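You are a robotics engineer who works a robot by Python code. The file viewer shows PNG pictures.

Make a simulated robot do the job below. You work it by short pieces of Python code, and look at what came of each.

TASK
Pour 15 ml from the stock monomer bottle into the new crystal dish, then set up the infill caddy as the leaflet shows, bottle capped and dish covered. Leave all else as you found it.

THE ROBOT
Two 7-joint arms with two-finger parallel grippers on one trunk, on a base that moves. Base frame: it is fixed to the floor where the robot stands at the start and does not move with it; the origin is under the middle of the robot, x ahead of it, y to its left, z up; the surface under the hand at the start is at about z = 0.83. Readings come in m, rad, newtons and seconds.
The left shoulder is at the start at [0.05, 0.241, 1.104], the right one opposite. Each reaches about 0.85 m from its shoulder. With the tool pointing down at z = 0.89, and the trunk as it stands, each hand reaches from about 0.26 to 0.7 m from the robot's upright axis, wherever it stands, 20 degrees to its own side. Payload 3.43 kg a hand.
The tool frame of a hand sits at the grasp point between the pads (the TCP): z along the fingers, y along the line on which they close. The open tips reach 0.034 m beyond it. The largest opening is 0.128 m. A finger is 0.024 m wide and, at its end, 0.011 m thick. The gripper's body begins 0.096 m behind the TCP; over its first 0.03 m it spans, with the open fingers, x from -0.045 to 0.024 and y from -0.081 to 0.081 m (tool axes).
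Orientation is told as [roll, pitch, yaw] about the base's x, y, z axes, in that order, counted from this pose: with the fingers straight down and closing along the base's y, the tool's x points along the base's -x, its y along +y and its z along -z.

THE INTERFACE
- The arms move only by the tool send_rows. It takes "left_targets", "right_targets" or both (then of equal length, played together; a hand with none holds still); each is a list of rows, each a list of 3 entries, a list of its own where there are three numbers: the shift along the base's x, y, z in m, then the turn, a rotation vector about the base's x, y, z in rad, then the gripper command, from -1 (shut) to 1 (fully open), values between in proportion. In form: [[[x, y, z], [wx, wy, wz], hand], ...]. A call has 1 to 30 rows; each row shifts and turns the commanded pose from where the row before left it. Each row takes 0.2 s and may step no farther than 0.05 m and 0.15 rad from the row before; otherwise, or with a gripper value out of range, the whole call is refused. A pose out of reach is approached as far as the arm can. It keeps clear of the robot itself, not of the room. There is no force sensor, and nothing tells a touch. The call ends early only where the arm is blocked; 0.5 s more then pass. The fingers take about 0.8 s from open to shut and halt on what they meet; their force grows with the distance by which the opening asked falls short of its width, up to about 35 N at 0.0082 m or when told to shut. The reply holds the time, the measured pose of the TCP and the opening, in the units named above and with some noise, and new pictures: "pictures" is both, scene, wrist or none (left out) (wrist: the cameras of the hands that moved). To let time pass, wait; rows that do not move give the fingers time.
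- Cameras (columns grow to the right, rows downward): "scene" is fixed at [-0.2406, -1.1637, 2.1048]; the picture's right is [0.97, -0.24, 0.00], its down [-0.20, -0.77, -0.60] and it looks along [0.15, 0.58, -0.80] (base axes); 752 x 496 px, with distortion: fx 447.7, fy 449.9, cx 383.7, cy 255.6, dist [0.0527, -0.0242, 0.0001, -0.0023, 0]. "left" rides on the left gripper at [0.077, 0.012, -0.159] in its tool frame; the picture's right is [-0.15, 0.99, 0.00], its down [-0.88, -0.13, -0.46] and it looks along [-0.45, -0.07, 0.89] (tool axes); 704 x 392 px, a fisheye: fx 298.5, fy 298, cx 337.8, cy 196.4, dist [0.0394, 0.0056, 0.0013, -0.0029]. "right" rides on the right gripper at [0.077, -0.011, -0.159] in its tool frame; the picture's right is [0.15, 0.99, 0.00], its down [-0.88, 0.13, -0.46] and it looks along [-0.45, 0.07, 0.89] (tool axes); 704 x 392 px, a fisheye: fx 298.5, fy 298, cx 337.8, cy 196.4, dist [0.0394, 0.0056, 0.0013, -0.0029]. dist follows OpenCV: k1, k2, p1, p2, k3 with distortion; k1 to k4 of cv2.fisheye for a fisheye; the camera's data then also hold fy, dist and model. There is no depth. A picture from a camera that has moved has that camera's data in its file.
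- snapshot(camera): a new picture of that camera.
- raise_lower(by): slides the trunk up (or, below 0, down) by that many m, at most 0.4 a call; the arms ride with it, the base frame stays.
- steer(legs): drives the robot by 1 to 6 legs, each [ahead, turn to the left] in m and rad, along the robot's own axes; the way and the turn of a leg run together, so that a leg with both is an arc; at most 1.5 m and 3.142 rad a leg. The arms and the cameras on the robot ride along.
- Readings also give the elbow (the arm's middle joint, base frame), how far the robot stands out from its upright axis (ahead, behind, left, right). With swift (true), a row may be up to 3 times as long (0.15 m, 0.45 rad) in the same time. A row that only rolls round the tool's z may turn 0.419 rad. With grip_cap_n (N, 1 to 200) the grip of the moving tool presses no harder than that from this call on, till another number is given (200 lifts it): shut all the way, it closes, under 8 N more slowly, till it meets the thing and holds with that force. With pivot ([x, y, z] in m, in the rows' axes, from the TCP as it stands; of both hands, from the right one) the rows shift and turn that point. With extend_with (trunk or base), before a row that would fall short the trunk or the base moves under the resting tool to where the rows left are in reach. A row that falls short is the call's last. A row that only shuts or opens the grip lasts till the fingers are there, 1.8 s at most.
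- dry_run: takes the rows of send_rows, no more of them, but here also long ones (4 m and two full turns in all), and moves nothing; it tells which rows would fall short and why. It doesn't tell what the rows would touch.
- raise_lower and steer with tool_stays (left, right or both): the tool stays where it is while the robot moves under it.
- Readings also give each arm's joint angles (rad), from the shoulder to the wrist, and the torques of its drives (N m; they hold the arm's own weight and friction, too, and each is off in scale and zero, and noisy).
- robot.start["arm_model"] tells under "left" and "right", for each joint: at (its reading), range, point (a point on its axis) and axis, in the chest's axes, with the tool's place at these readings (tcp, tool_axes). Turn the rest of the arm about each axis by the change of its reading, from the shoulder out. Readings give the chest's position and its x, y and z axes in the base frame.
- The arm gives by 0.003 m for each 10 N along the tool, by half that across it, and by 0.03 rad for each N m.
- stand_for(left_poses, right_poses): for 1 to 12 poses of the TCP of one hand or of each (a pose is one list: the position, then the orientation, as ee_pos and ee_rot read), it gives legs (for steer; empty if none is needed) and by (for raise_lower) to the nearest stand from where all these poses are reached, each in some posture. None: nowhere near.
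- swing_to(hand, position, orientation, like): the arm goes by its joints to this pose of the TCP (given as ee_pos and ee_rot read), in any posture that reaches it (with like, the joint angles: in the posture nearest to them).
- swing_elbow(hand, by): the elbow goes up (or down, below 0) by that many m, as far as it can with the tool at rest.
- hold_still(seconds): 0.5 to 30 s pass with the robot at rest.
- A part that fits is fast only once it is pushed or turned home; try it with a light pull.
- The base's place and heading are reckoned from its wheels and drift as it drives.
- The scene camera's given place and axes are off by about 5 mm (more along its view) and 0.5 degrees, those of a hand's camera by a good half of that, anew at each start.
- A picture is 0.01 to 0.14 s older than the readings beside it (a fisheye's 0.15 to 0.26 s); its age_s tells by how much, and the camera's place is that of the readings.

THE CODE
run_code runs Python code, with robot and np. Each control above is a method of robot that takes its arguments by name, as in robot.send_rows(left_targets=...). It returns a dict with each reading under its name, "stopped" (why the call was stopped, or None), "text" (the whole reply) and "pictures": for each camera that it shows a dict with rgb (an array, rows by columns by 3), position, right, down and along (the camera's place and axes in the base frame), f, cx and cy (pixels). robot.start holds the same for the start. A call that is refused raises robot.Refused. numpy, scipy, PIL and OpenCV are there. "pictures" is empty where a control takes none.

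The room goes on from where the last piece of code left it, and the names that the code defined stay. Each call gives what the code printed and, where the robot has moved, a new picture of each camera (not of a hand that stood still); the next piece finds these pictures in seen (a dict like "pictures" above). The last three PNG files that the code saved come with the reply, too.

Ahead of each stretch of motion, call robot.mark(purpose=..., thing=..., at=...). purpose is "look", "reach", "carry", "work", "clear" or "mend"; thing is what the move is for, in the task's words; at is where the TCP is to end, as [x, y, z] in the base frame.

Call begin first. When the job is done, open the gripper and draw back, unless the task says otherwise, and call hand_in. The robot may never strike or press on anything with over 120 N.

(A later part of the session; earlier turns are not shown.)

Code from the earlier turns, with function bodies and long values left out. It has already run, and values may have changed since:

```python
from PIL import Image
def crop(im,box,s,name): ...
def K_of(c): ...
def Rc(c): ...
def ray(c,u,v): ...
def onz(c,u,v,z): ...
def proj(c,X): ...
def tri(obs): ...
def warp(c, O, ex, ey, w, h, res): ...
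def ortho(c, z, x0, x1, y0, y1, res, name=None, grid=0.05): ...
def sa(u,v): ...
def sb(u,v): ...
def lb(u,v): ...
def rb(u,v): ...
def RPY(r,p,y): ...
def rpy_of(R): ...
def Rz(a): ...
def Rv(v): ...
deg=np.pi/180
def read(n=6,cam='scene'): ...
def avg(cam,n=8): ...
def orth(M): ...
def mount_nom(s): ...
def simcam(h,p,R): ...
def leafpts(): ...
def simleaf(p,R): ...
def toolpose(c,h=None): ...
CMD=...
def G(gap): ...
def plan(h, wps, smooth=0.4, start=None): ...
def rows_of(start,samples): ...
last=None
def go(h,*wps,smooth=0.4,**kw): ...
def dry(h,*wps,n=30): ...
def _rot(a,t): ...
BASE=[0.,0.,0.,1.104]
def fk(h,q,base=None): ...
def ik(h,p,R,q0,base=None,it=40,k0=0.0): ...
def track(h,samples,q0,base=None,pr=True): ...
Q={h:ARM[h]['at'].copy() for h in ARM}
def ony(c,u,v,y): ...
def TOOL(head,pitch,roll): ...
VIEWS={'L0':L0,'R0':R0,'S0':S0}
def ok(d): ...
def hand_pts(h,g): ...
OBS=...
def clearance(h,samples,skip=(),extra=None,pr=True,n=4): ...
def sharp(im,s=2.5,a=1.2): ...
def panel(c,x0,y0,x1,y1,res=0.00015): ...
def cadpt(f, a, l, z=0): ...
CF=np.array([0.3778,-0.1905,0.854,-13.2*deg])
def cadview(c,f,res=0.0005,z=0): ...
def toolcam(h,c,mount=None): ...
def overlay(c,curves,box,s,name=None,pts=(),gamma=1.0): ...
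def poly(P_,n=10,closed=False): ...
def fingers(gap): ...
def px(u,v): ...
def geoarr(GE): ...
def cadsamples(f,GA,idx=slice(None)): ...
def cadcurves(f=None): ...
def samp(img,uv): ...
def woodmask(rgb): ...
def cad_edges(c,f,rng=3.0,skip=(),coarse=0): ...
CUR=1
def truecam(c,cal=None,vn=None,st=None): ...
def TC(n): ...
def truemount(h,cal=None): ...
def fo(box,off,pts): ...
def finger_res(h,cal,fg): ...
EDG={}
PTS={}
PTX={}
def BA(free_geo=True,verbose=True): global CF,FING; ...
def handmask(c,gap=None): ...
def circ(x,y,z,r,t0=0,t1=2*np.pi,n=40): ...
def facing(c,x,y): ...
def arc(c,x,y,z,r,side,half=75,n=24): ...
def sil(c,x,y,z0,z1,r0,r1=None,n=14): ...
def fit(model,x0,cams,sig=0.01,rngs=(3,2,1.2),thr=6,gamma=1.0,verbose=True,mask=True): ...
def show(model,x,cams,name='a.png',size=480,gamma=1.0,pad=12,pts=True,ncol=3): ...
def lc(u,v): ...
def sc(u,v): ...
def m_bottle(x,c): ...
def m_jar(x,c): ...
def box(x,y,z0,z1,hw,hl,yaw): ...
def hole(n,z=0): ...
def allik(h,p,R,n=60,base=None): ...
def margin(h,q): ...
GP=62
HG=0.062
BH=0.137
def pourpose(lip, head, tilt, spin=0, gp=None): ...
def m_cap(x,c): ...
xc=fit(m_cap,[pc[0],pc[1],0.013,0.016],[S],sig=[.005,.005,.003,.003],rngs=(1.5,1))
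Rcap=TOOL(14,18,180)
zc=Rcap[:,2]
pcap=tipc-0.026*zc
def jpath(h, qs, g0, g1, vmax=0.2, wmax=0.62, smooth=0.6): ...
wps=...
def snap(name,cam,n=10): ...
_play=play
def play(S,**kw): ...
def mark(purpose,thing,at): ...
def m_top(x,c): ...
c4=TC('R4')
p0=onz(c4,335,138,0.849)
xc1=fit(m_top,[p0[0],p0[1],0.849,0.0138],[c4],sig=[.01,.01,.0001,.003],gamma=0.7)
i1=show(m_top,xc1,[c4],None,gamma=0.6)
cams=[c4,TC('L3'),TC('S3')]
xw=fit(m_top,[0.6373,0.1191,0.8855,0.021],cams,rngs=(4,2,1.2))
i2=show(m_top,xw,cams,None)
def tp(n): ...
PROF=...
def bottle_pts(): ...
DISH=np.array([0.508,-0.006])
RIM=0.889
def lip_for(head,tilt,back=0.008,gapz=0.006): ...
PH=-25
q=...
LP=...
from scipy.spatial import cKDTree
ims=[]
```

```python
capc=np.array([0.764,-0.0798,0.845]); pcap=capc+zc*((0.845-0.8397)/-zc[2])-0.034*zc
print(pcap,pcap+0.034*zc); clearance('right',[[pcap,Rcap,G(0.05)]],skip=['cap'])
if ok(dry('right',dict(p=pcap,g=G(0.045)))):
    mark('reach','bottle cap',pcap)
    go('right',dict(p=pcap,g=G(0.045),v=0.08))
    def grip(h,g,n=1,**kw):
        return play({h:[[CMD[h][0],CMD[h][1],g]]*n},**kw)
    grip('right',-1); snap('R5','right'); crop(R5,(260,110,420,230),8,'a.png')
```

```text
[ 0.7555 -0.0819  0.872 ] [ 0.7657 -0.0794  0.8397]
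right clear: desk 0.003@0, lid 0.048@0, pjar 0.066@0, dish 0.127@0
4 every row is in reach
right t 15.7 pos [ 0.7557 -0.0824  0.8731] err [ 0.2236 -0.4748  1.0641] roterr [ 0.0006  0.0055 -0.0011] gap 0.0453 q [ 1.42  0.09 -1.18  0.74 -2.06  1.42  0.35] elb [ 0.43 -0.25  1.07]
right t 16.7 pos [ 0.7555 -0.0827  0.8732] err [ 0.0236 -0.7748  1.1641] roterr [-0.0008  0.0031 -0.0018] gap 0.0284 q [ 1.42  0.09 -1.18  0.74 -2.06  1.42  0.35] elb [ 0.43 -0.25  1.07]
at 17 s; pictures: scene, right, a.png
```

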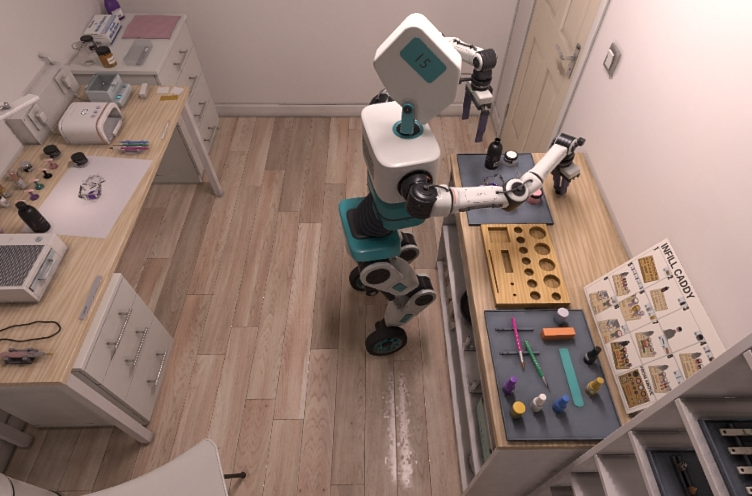

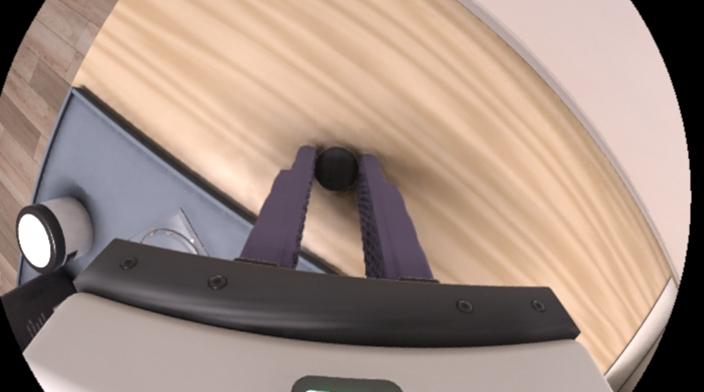

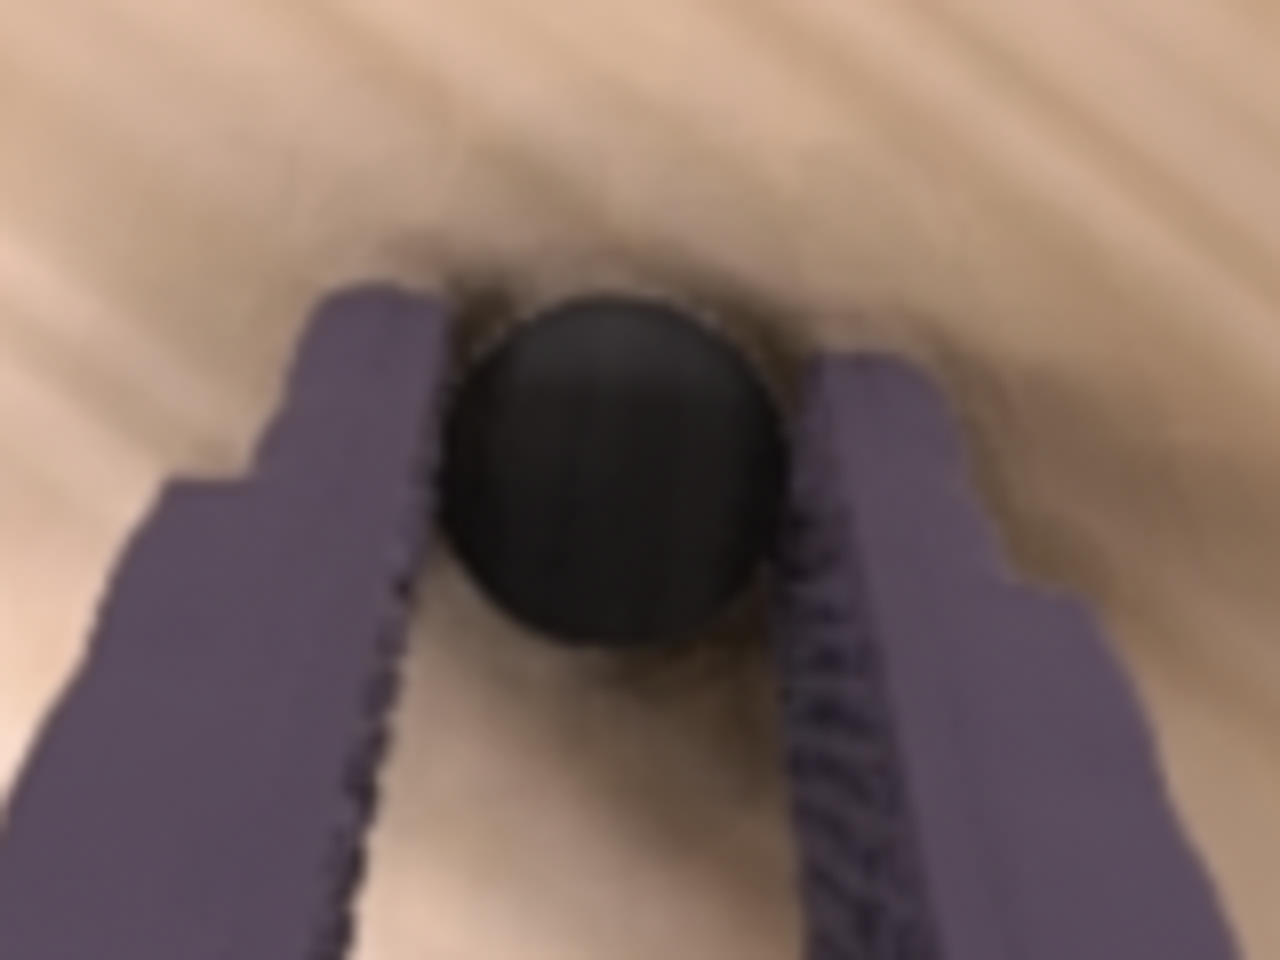

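```python
del OBS['cap']; RCAP0=Rcap.copy()
pw=np.array([0.485,-0.21,0.918]); Rw=TOOL(8,5,180)
wps=[dict(p=pcap+[-0.012,-0.005,0.075],v=0.15),dict(p=[0.6,-0.19,0.96],R=TOOL(10,10,180)),dict(p=pw,R=Rw)]
cp=np.array([[0.014*np.cos(t),0.014*np.sin(t),0.044] for t in range(6)])
s=plan('right',wps,0.5); clearance('right',s[2:],extra=cp)
if ok(dry('right',*wps)):
    mark('carry','bottle cap',pw); go('right',*wps,smooth=0.5); snap('R6','right',24)
    EDG['R6']=cad_edges(TC('R6'),CF,2.5,coarse=0.005); BA(); EDG['R6']=cad_edges(TC('R6'),CF,1.5); BA(verbose=2)
    uv=proj(TC('R6'),[*DISH,0.865])[0].astype(int); print(uv); crop(R6,(uv[0]-70,uv[1]-60,uv[0]+70,uv[1]+60),10,'a.png')
```

```text
right clear: pjar 0.026@3, desk 0.040@9, ojar 0.052@7, lid 0.078@0
12 every row is in reach
right t 19.6 pos [ 0.4849 -0.2102  0.9182] err [-0.1 -0.2  0.2] roterr [ 0.0001 -0.0007  0.002 ] gap 0.0284 q [ 1.4   0.89 -1.2   2.06 -1.63  1.78  1.  ] elb [ 0.33 -0.47  1.08]
med res {'L0': 0.17, 'R0': 0.15, 'R1': 0.16, 'R2': 0.21, 'L3': 0.14, 'S3': 0.2, 'R6': 0.16, 'fingleft': 0.34, 'fingright': 0.36}
left [ 2.7 -1.5  0.3 -4.8  1.9  2.1] +- [0.4 0.6 1.5 1.9 1.5 1.4]
right [ 1.8  1.6  7.6  0.6 -4.5 -0.4] +- [0.3 0.5 1.4 1.5 1.3 1.4]
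scene [ 0.3 -1.9 -5.9  5.3  3.9  1.7] +- [4.5 4.6 5.1 2.7 3.  3.2]
CF [ 0.3795 -0.1855  0.857  -0.2341] -13.415742779588614 fing [ 1.2424 -0.1302 -0.3857] stand {0: array([ 2.3, -0.7, -3.1])}
med res {'L0': 0.17, 'R0': 0.15, 'R1': 0.16, 'R2': 0.21, 'L3': 0.13, 'S3': 0.2, 'R6': 0.16, 'fingleft': 0.34, 'fingright': 0.35}
left [ 2.7 -1.5  0.4 -4.8  1.9  2.1] +- [0.4 0.6 1.5 1.9 1.5 1.4]
right [ 1.8  1.6  7.7  0.6 -4.5 -0.5] +- [0.3 0.5 1.3 1.5 1.3 1.4]
scene [ 0.3 -1.9 -5.9  5.2  3.9  1.8] +- [4.5 4.6 5.1 2.7 3.  3.2]
CF [ 0.3795 -0.1855  0.857  -0.2342] -13.418552529574074 fing [ 1.2393 -0.1307 -0.3874] stand {0: array([ 2.2, -0.7, -3.2])}
L0 [ 0.2  0.4 -0.  -0.3 -0.2  0.9]
L3 [-0.   0.8 -0.2  0.4 -0.5 -0.6]
R0 [-0.1 -0.4 -0.1  0.1 -0.1 -1.1]
R1 [ 0.2 -0.2  0.7 -0.6 -0.7 -1.6]
R2 [-0.2  0.3 -0.7 -0.7  0.7  5.1]
R6 [-0.1 -0.9  0.3 -0.  -0.  -2. ]
[101  76]
at 20 s; pictures: scene, right, a.png
```

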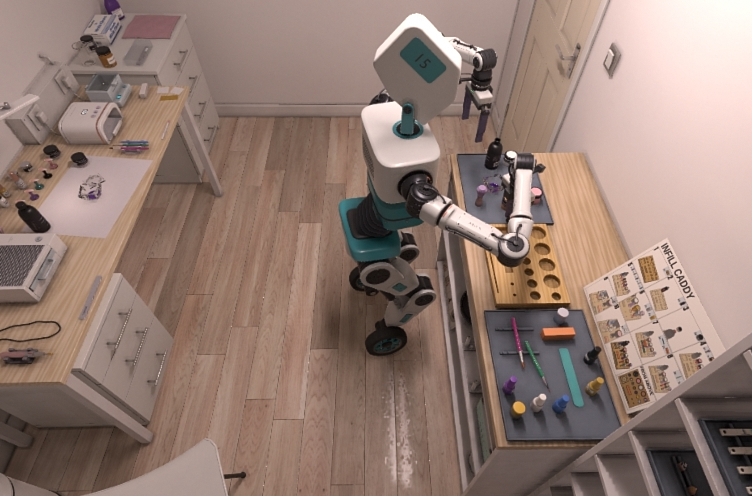

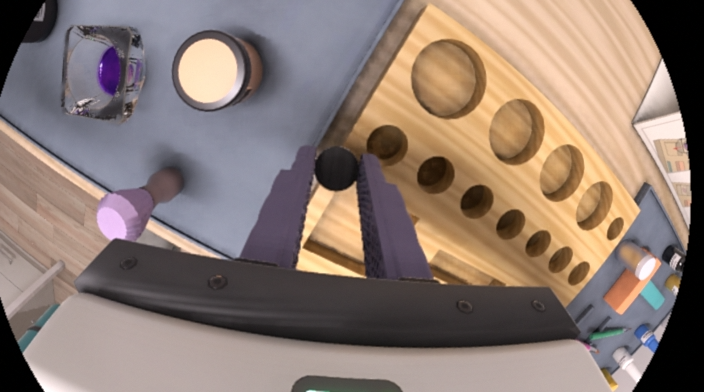

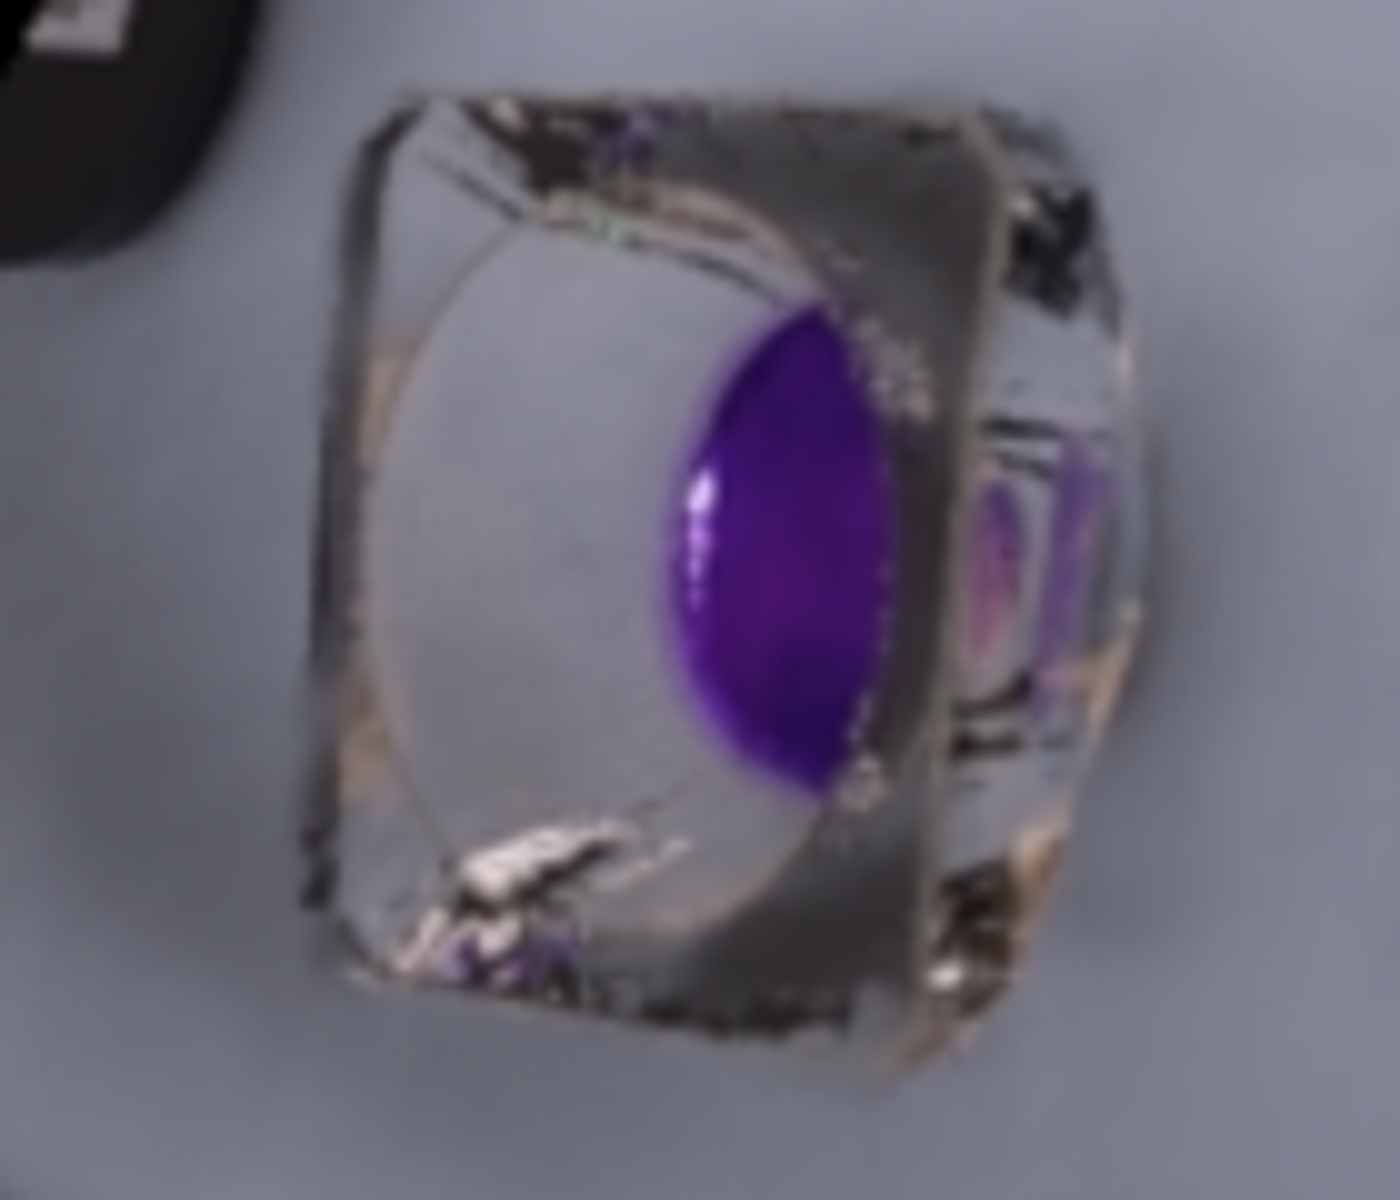

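```python
cams=[TC('R6'),TC('L0'),TC('L3'),TC('R0')]
def purple(c):
    f=c['rgb'].astype(float); d=dict(c); v=np.clip(((f[...,2]+f[...,0])/2-f[...,1])/(f.mean(2)+10)*200,0,255); d['rgb']=np.repeat(v[...,None],3,2); return d
def m_pud(x,c): return [arc(c,x[0],x[1],x[2],x[3],'far',75 if c is pc_[0] else 95,30)]
pc_=[purple(c) for c in cams]
xp=fit(m_pud,[0.509,-0.004,0.857,0.02],pc_,rngs=(5,3,2,1.2))
def m_dish(x,c): 
    b=box(x[0],x[1],0.836,x[2],x[4],x[4],x[5]); return [circ(x[0],x[1],x[2],x[3]),b[1],circ(*xp)]
i=show(m_dish,[xp[0],xp[1],0.887,0.028,0.034,0.0],cams[:3]+[TC('S3')],'a.png',size=700,pts=False,ncol=2)
```

```text
fit [ 0.5119 -0.0064  0.8466  0.0223] +- [0.2 0.2 0.5 0.3] n [27, 29, 27, 19] med px 0.20
at 20 s; pictures: a.png
```

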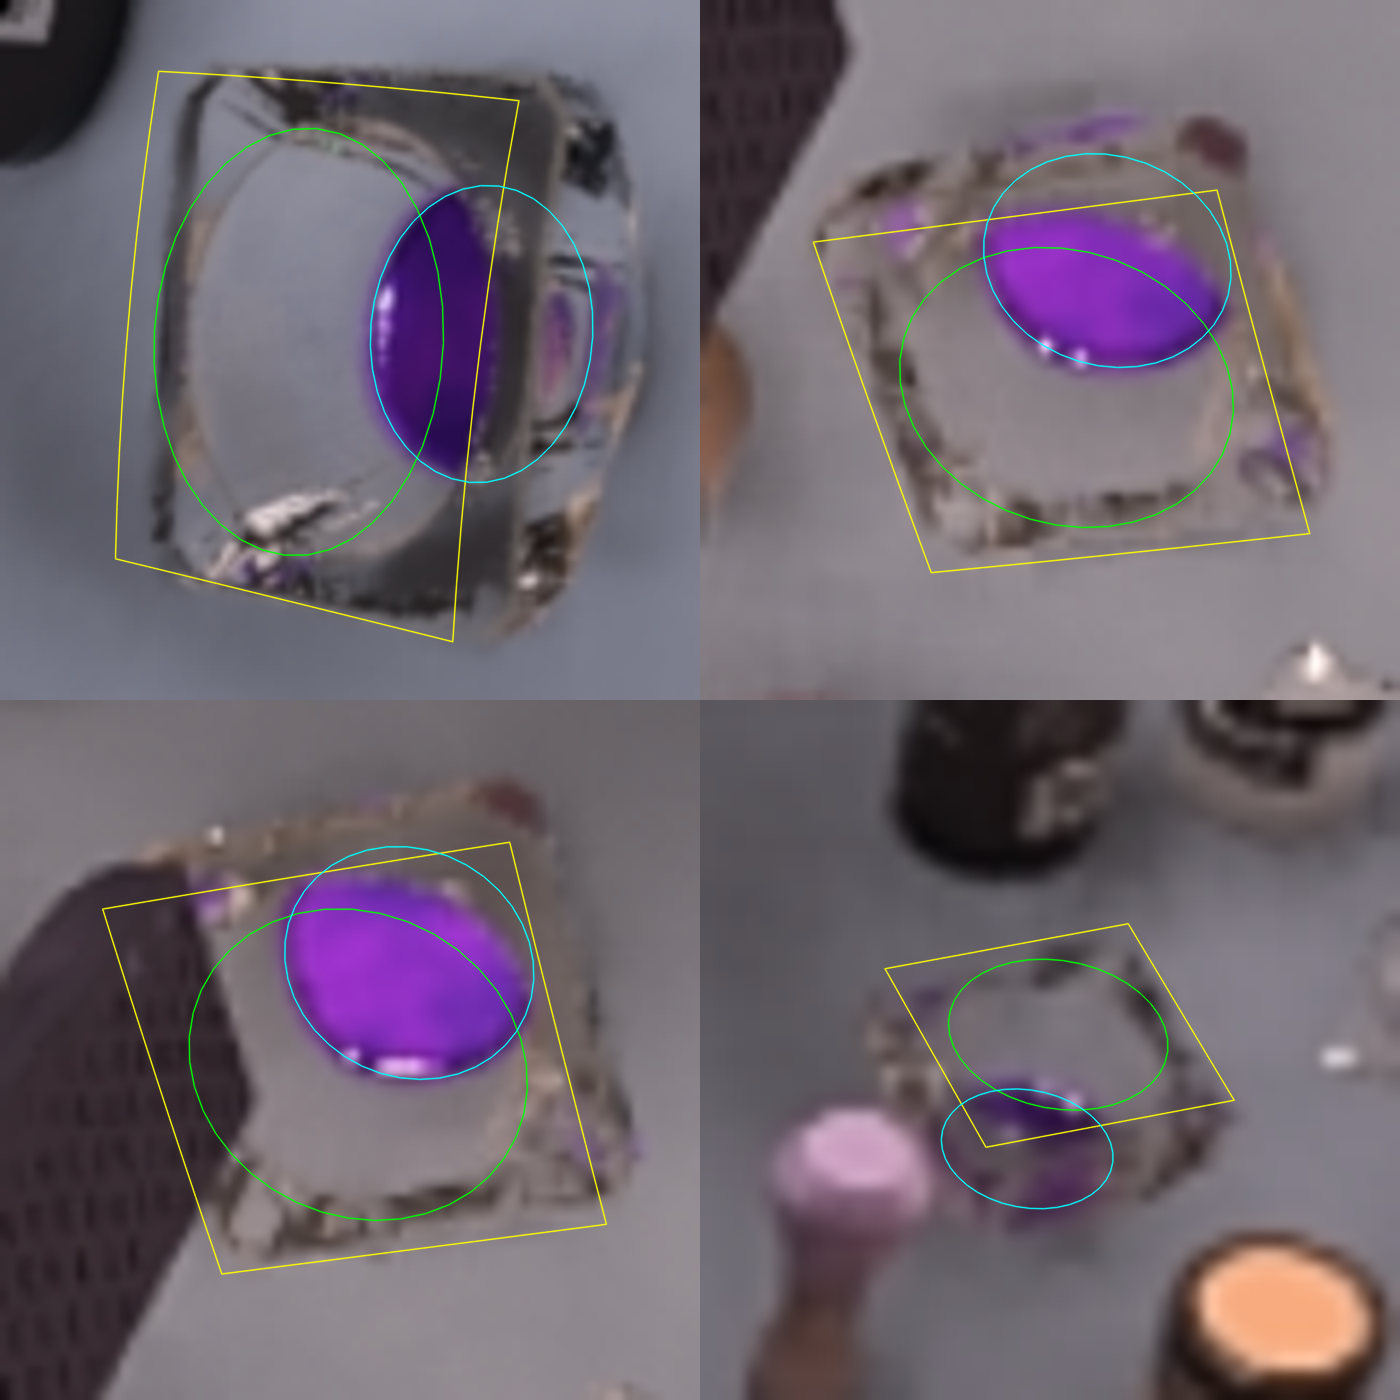

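```python
def m_rim(x,c):
    if c is cams[0]: return [circ(x[0],x[1],x[2],x[3],n=70)]
    return [arc(c,x[0],x[1],x[2],x[3],'near',40,20)]
xr=fit(m_rim,[0.5115,-0.0064,0.878,0.0285],cams[:3],rngs=(3,2,1.2))
show(m_dish,[*xr,0.035,0.0],cams[:3]+[TC('S3')],'a.png',size=700,pts=False,ncol=2);
show(m_rim,xr,cams[:3],'b.png')
```

```text
fit [ 0.5118 -0.0069  0.8786  0.0301] +- [0.1 0.2 0.3 0.1] n [57, 19, 20] med px 0.38
at 20 s; pictures: a.png, b.png
```

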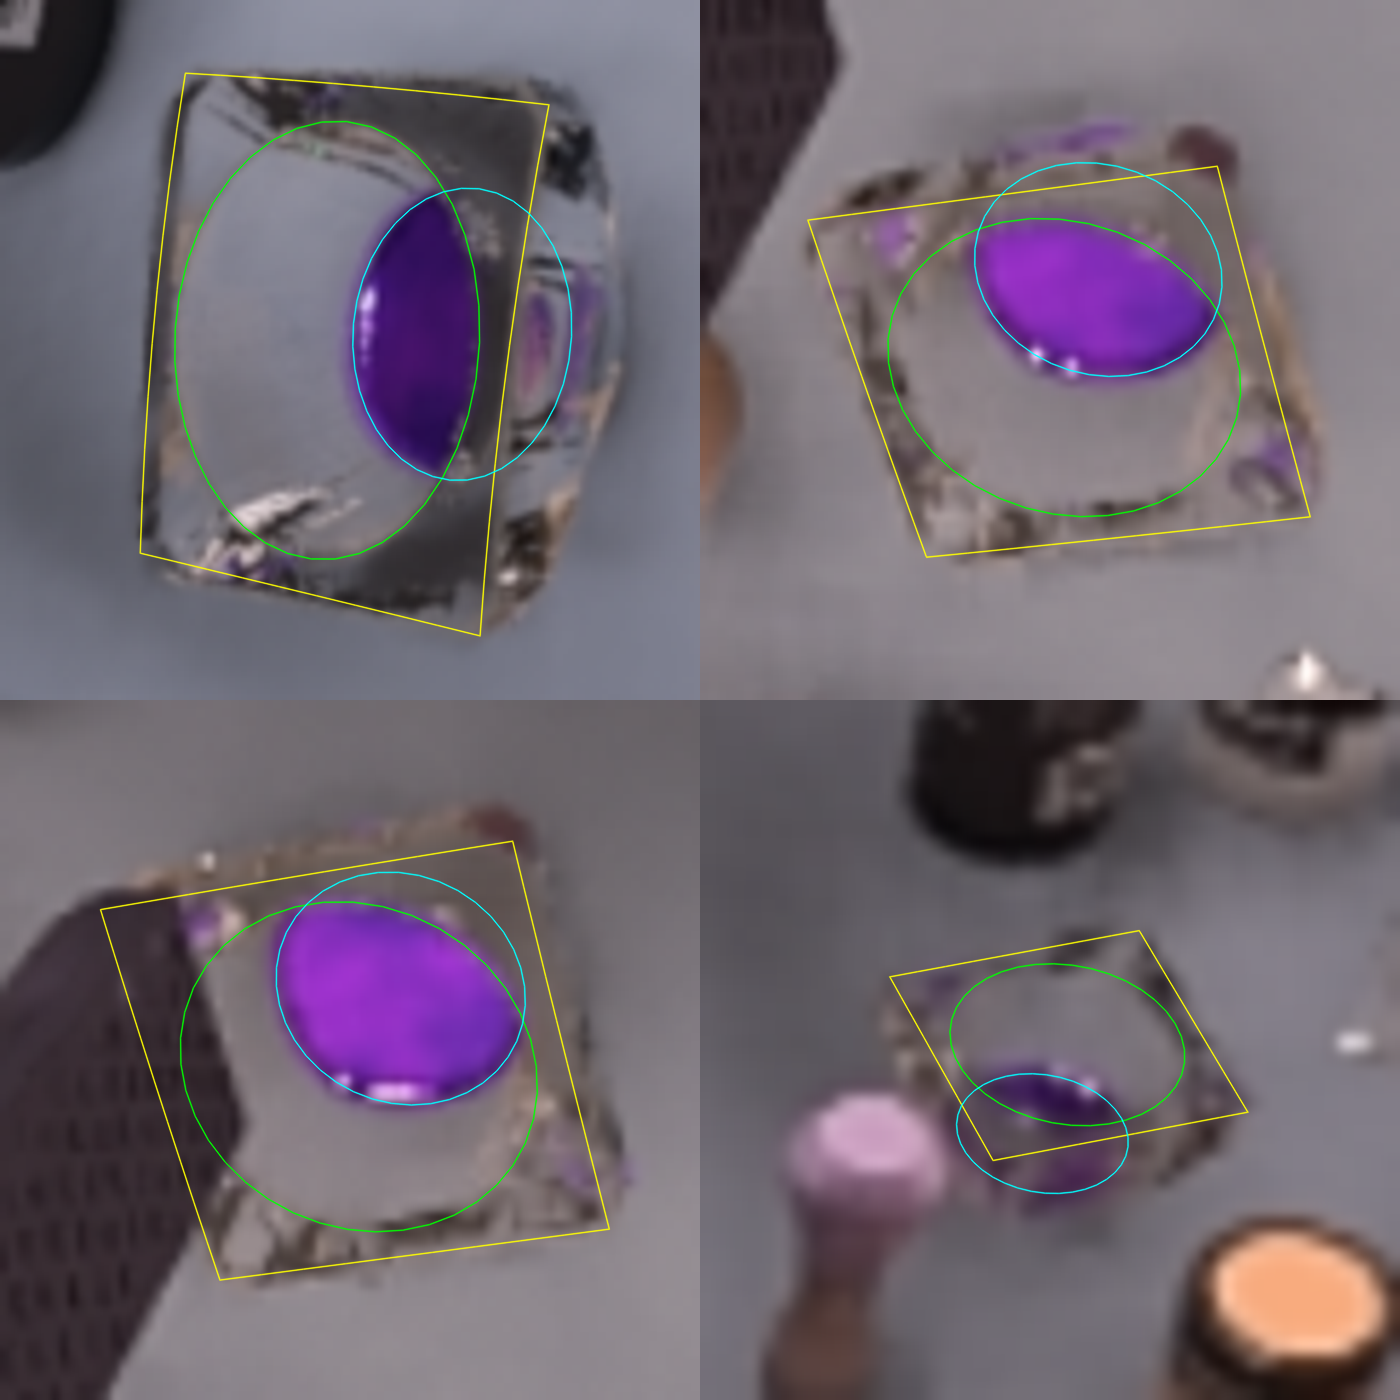

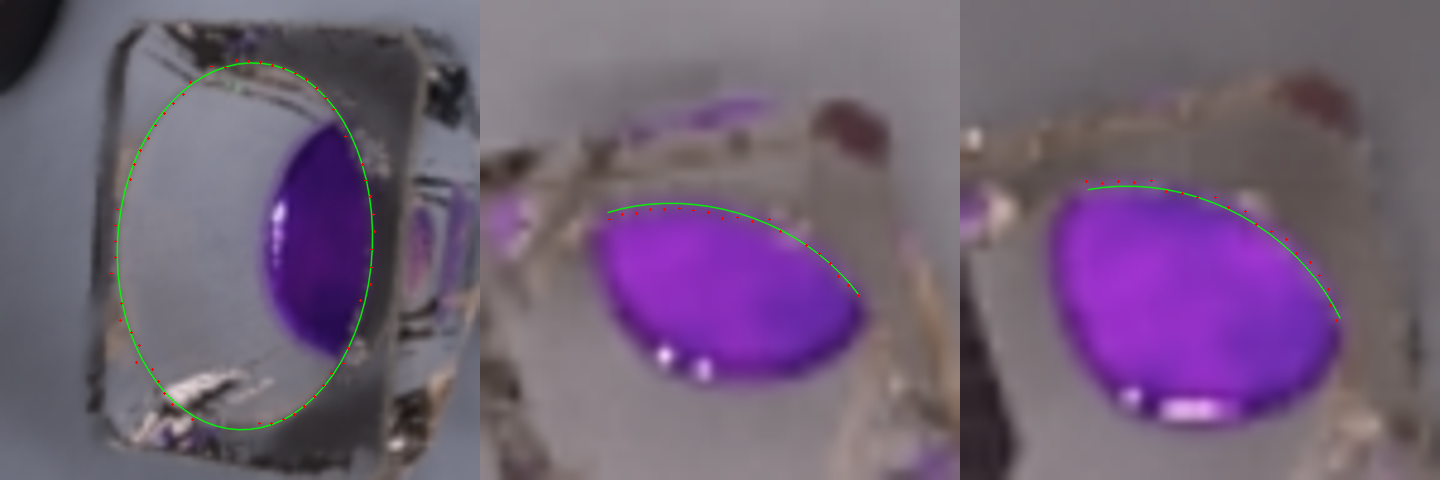

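```python
DISH=np.array([0.5118,-0.0066]); RIM=0.879; OBS['dish']=(*DISH,0.046,RIM); OBS['wjar']=(0.636,0.120,0.027,0.887)
cams=[TC(n) for n in('L0','L3','S3','R4','R6')]
xb=fit(m_bottle,[0.5567,0.124,0.0285,0.838,0.9737,0.0105],cams[:4],gamma=0.6,rngs=(2,1.5,1.2))
pg=np.array([xb[0],xb[1],0.835+HG]); Rg=TOOL(-18,GP,180)
wps=[dict(p=[0.52,0.14,1.07],R=TOOL(-8,25,90),g=G(0.11)),dict(p=pg+[0,0,0.085],R=Rg,g=G(0.085))]
s=plan('left',wps,0.6); clearance('left',s); q,_,_=track('left',s,Q['left'])
s2=plan('left',[dict(p=pg,g=G(0.075),v=0.1)],start=s[-1]); clearance('left',s2); track('left',s2,q)
dry('left',*wps,dict(p=pg));
```

```text
fit [0.5567 0.1245 0.0289 0.8407 0.9737 0.0101] +- [0.2 0.1 0.1 0.5 0.2 0.1] n [52, 92, 90, 34] med px 0.21
left clear: bottle 0.013@23, wjar 0.075@29, dish 0.088@29, lid 0.108@29
left err 0.0000 margin 0.06 minelbz 1.15 q [ 1.86  0.94 -1.92  2.46  0.47 -1.13 -1.57] elbow [0.31 0.48 1.15]
left clear: bottle 0.008@6, wjar 0.018@6, desk 0.037@6, dish 0.038@6
left err 0.0000 margin 0.06 minelbz 1.08 q [ 1.48  0.94 -1.88  2.39  0.12 -1.14 -1.55] elbow [0.32 0.48 1.08]
30 every row is in reach
at 20 s; pictures: scene
```

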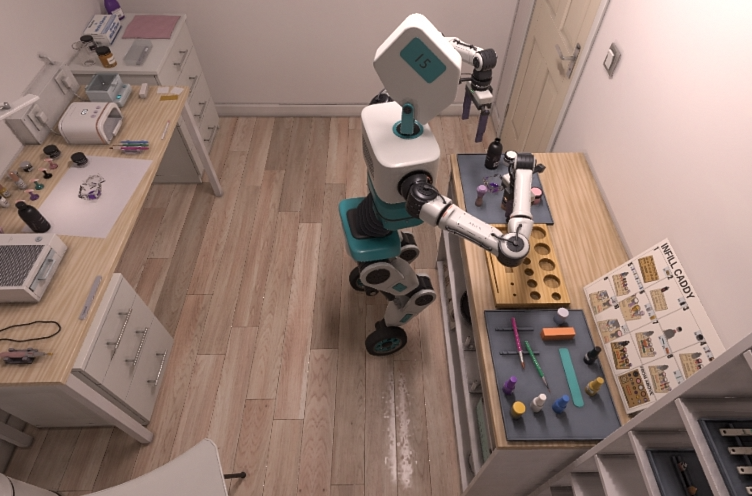

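```python
wps=[dict(p=[0.52,0.14,1.07],R=TOOL(-8,25,90),g=G(0.115)),dict(p=pg+[0,0,0.10],R=Rg,g=G(0.10))]
mark('reach','stock monomer bottle',pg)
go('left',wps[0]); snap('L7','left',16)
clearance('left',plan('left',[wps[1]]))
go('left',wps[1]); snap('L8','left',16)
crop(L7,(0,0,704,392),2,'a.png');crop(L8,(0,0,704,392),2,'b.png')
```

```text
left t 23.1 pos [0.5192 0.1388 1.0708] err [-0.8 -1.2  0.8] roterr [-0.0031 -0.0002 -0.0036] gap 0.1151 q [ 1.98  0.73 -1.41  2.01  1.64 -1.65 -0.42] elb [0.35 0.43 1.2 ]
left clear: bottle 0.018@9, wjar 0.090@15, dish 0.098@15, lid 0.120@15
left t 26.7 pos [0.557  0.1233 0.9968] err [ 0.2529 -1.2413 -0.2   ] roterr [-0.0036 -0.0019 -0.0007] gap 0.1001 q [ 1.86  0.95 -1.87  2.46  0.52 -1.13 -1.61] elb [0.31 0.48 1.16]
at 27 s; pictures: scene, left, a.png, b.png
```

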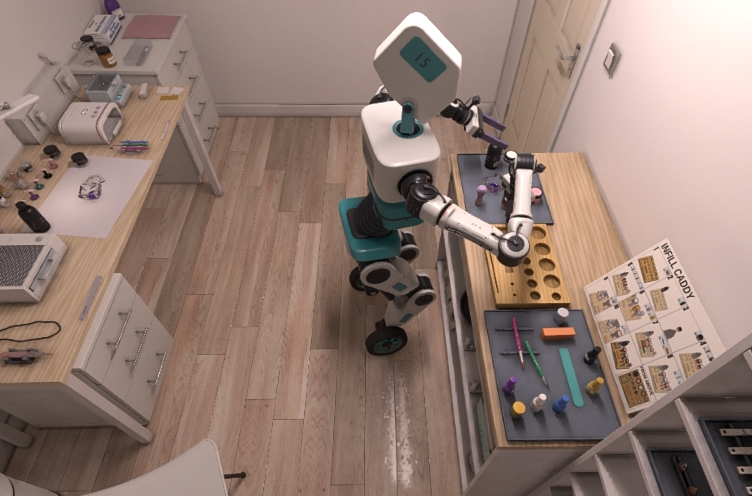

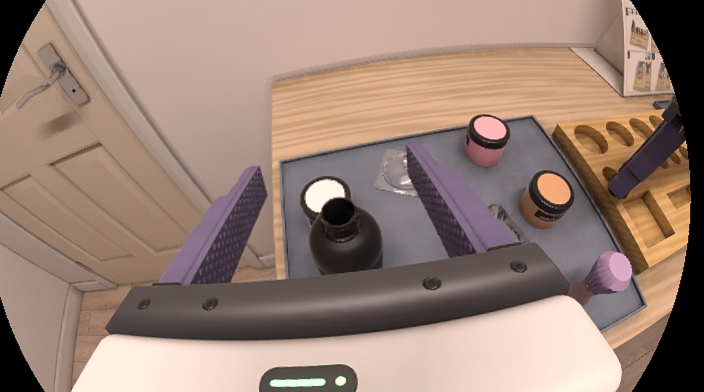

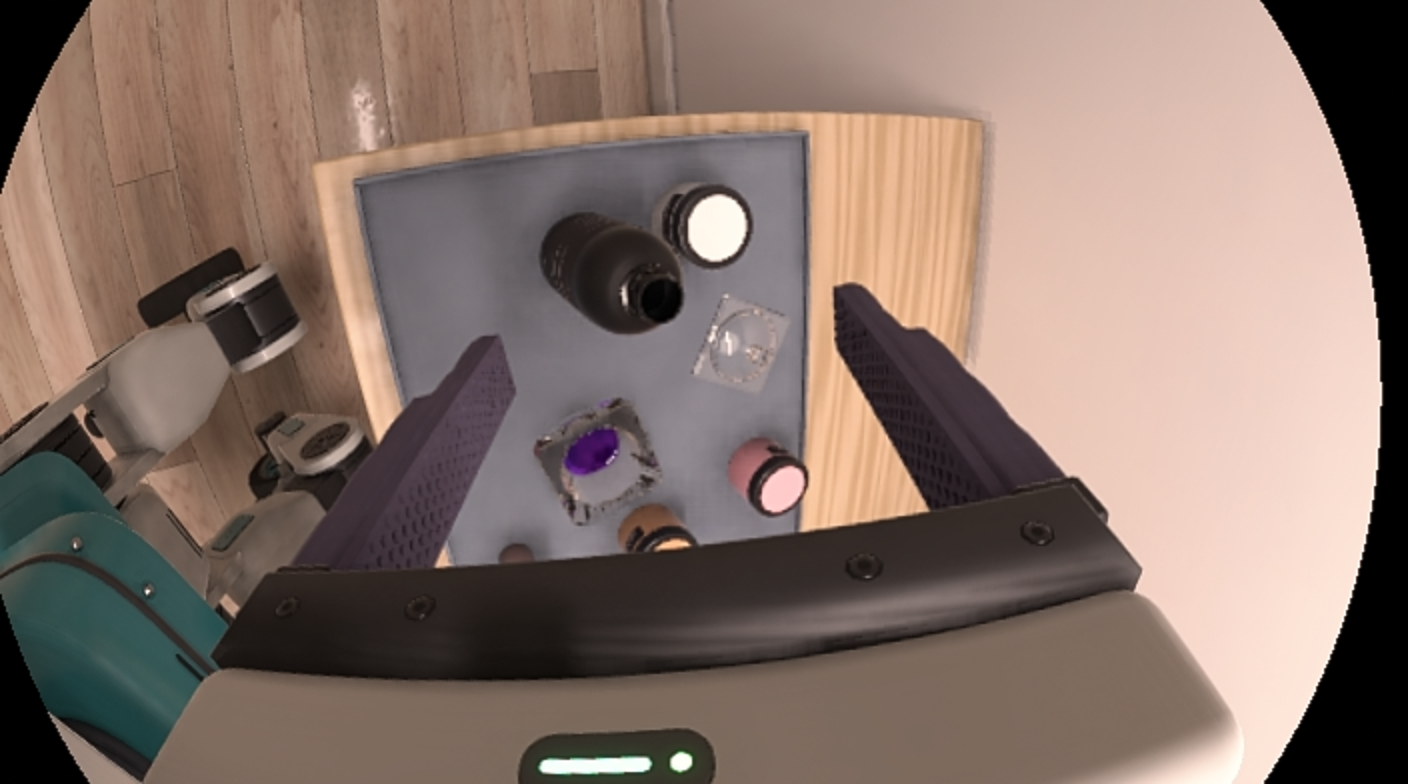

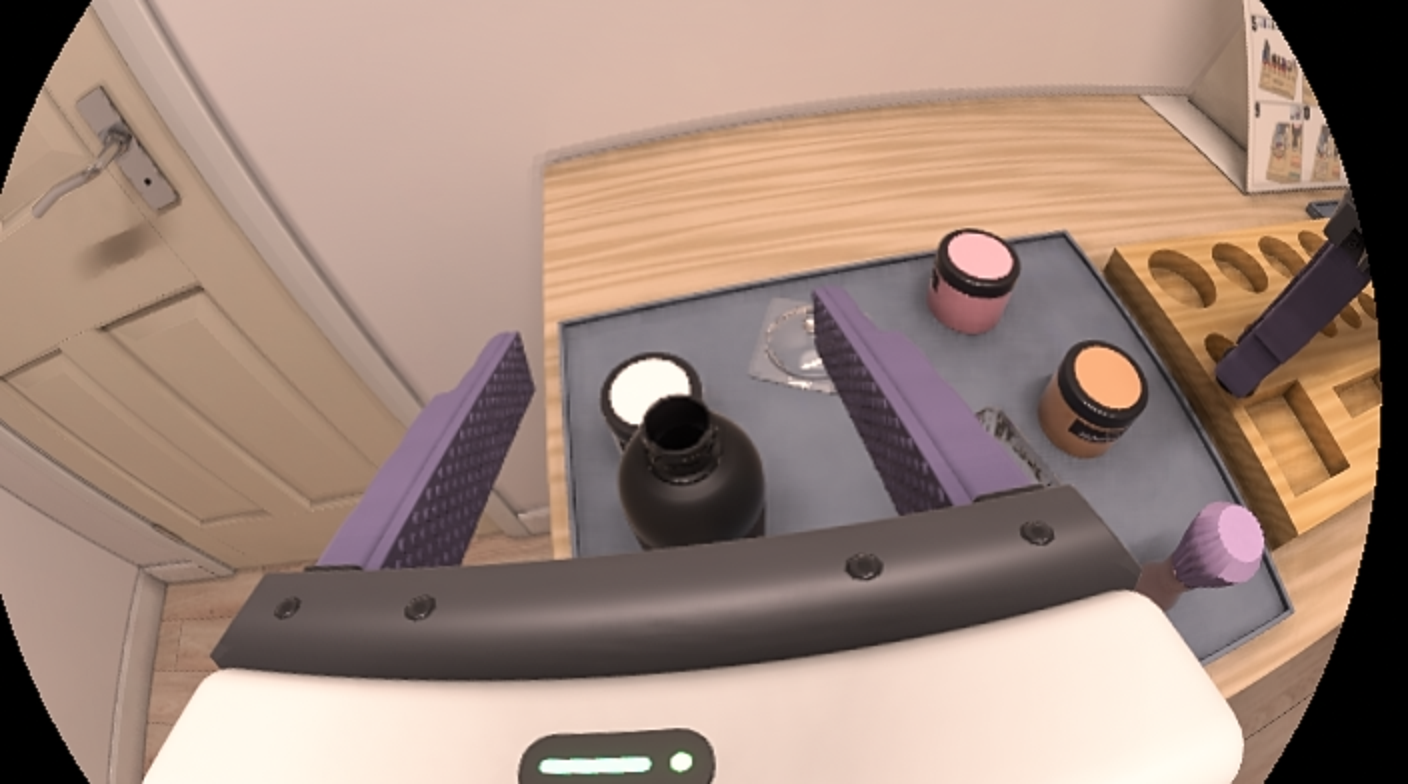

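```python
def topobs(name,X,r,views,rngs=(3,2,1.2),minn=25):
    out=[]
    for n in views:
        c=TC(n); x=fit(m_top,[*X,r],[c],sig=[.005,.005,1e-5,.0005],rngs=rngs,verbose=False,thr=15)
        if len(fit.E[0][0])>=minn: out.append((n,*proj(c,x[:3])[0]))
    PTS[name]=out; PTX[name]=np.array(X,float); print(name,[o[0] for o in out])
topobs('wjar',[0.6356,0.1202,0.8868],0.0212,['R4','R5','L7','S3'])
topobs('pjar',[0.6369,-0.1033,0.8862],0.0212,['L3','L7','L8','S3'])
topobs('ojar',[0.5276,-0.1116,0.8862],0.0212,['R1','R6','L8','S3'])
EDG['L8']=cad_edges(TC('L8'),CF,2.0,coarse=0.004); BA(); EDG['L8']=cad_edges(TC('L8'),CF,1.5); BA(verbose=2); print(PTX)
cams=[TC(n) for n in('L3','L7','L8','S3','R4')]
def m_bot2(x,c): return sil(c,x[0],x[1],0.85,0.925,x[2])+[circ(x[0],x[1],x[3],x[4])]
xb=fit(m_bot2,[0.5567,0.1245,0.0285,0.9737,0.0105],cams,gamma=0.6,rngs=(2,1.5,1.2)); show(m_bot2,xb,cams,'a.png',gamma=0.5)
crop(L8,(305,185,375,255),12,'b.png')
```

```text
wjar ['R4', 'R5', 'L7', 'S3']
pjar ['L3', 'L7', 'L8', 'S3']
ojar ['R1', 'R6', 'L8', 'S3']
med res {'L0': 0.17, 'R0': 0.15, 'R1': 0.16, 'R2': 0.21, 'L3': 0.14, 'S3': 0.2, 'R6': 0.16, 'L8': 0.15, 'fingleft': 0.22, 'fingright': 0.41, 'pt': 0.22}
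left [ 2.9 -1.2  0.3 -5.1  0.7  3.1] +- [0.3 0.5 1.1 1.4 1.1 1.2]
right [ 1.9  1.9  7.2  0.7 -4.9  0.1] +- [0.3 0.5 1.  1.4 1.3 1.2]
scene [ 0.6 -1.5 -5.9  5.9  3.7  1.8] +- [4.4 4.4 4.7 2.5 2.9 2.9]
CF [ 0.3793 -0.1854  0.8579 -0.2346] -13.44383941630897 fing [ 1.0971 -0.1543 -1.1883] stand {0: array([ 2.3, -0.8, -2.9])}
med res {'L0': 0.16, 'R0': 0.16, 'R1': 0.15, 'R2': 0.21, 'L3': 0.14, 'S3': 0.2, 'R6': 0.16, 'L8': 0.13, 'fingleft': 0.22, 'fingright': 0.42, 'pt': 0.23}
left [ 2.9 -1.2  0.3 -5.1  0.7  3.2] +- [0.3 0.5 1.1 1.4 1.1 1.2]
right [ 1.9  1.9  7.2  0.7 -4.8  0. ] +- [0.3 0.5 1.  1.4 1.3 1.2]
scene [ 0.6 -1.4 -6.   5.9  3.7  1.8] +- [4.4 4.4 4.7 2.5 2.9 2.9]
CF [ 0.3793 -0.1855  0.8578 -0.2346] -13.44010362701675 fing [ 1.0915 -0.1553 -1.1673] stand {0: array([ 2.3, -0.8, -2.9])}
L0 [ 0.3  0.3 -0.  -0.1 -0.2  1.2]
L3 [-0.   0.7 -0.1  0.5 -0.3 -0.2]
R0 [-0.2 -0.4 -0.1  0.1 -0.1 -1.2]
R1 [ 0.1 -0.2  0.7 -0.8 -0.7 -1.6]
R2 [-0.3  0.4 -0.6 -0.7  0.8  5.2]
R6 [-0.2 -0.9  0.5 -0.2 -0.  -1.9]
L7 [-0.1 -0.5  0.4 -0.9 -0.1 -0.1]
L8 [ 0.1  0.6 -0.7  1.4 -0.9 -0.3]
R4 [ 0.2 -0.1 -0.2 -0.2 -0.1 -0.1]
R5 [ 0.1  0.2  0.2  0.1  0.1 -0.2]
{'wjar': array([0.636 , 0.12  , 0.8871]), 'pjar': array([ 0.637 , -0.1038,  0.8852]), 'ojar': array([ 0.528 , -0.1114,  0.8856])}
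fit [0.5579 0.1241 0.0287 0.9724 0.0104] +- [0.1 0.1 0.1 0.2 0.1] n [68, 52, 41, 65, 26] med px 0.29
at 27 s; pictures: a.png, b.png
```

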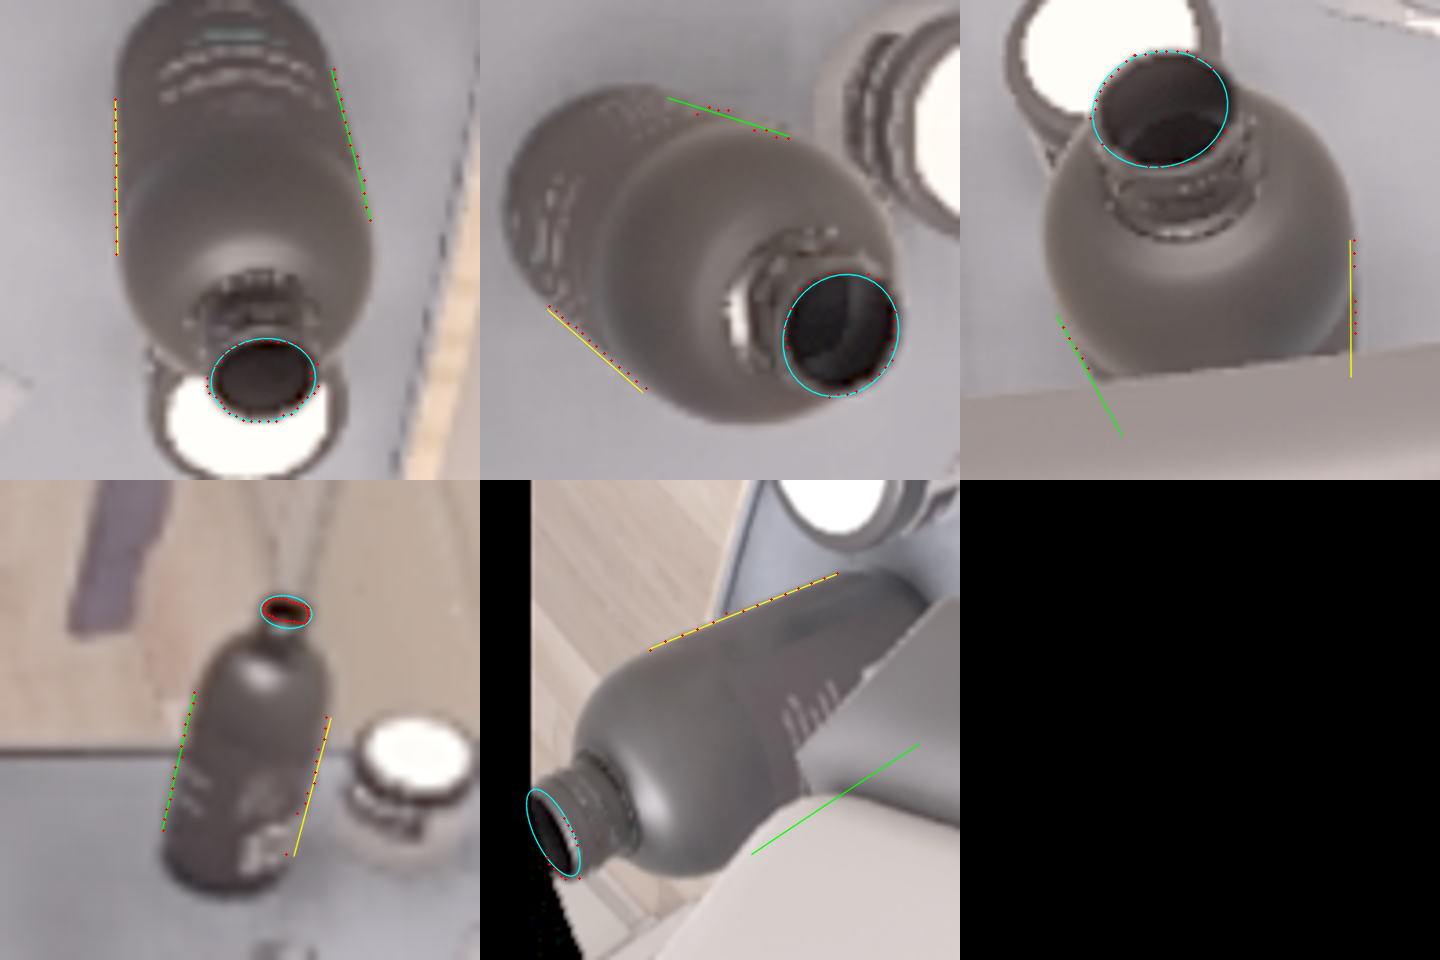

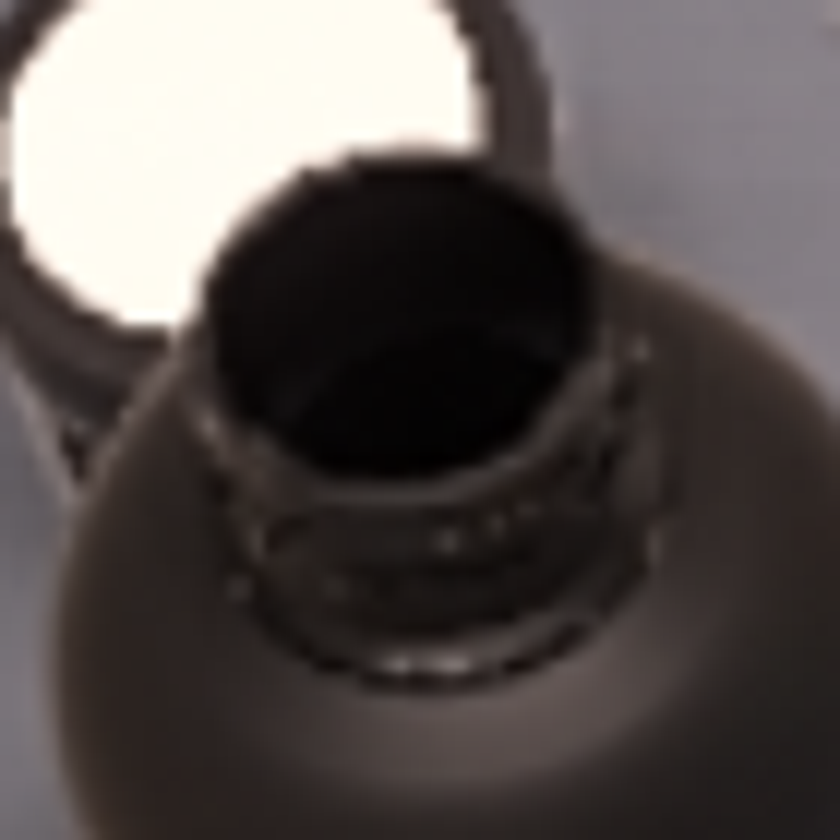

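```python
pg=np.array([0.558,0.124,0.897])
go('left',dict(p=pg,g=G(0.076),v=0.13)); print(last['left_joint torques'])
grip('left',-1); print(last['left_joint torques']); snap('L9','left',16); snap('R9','right',16)
crop(L9,(200,0,500,290),4,'a.png')
```

```text
left t 28.6 pos [0.5571 0.123  0.8956] err [-0.9 -1.  -1.4] roterr [-0.0061 -0.0021 -0.0032] gap 0.0801 q [ 1.56  0.91 -1.99  2.39  0.09 -1.12 -1.47] elb [0.32 0.48 1.1 ]
[9.12, -0.7, 5.41, 1.0, -0.87, -0.05, 0.14]
left t 29.7 pos [0.5571 0.1227 0.8958] err [-0.9 -1.3 -1.2] roterr [ 0.0015 -0.0046 -0.0001] gap 0.0562 q [ 1.56  0.91 -1.99  2.39  0.09 -1.13 -1.48] elb [0.33 0.48 1.1 ]
[9.41, 0.01, 5.08, 1.08, -0.71, -0.11, 0.05]
at 30 s; pictures: scene, left, a.png
```

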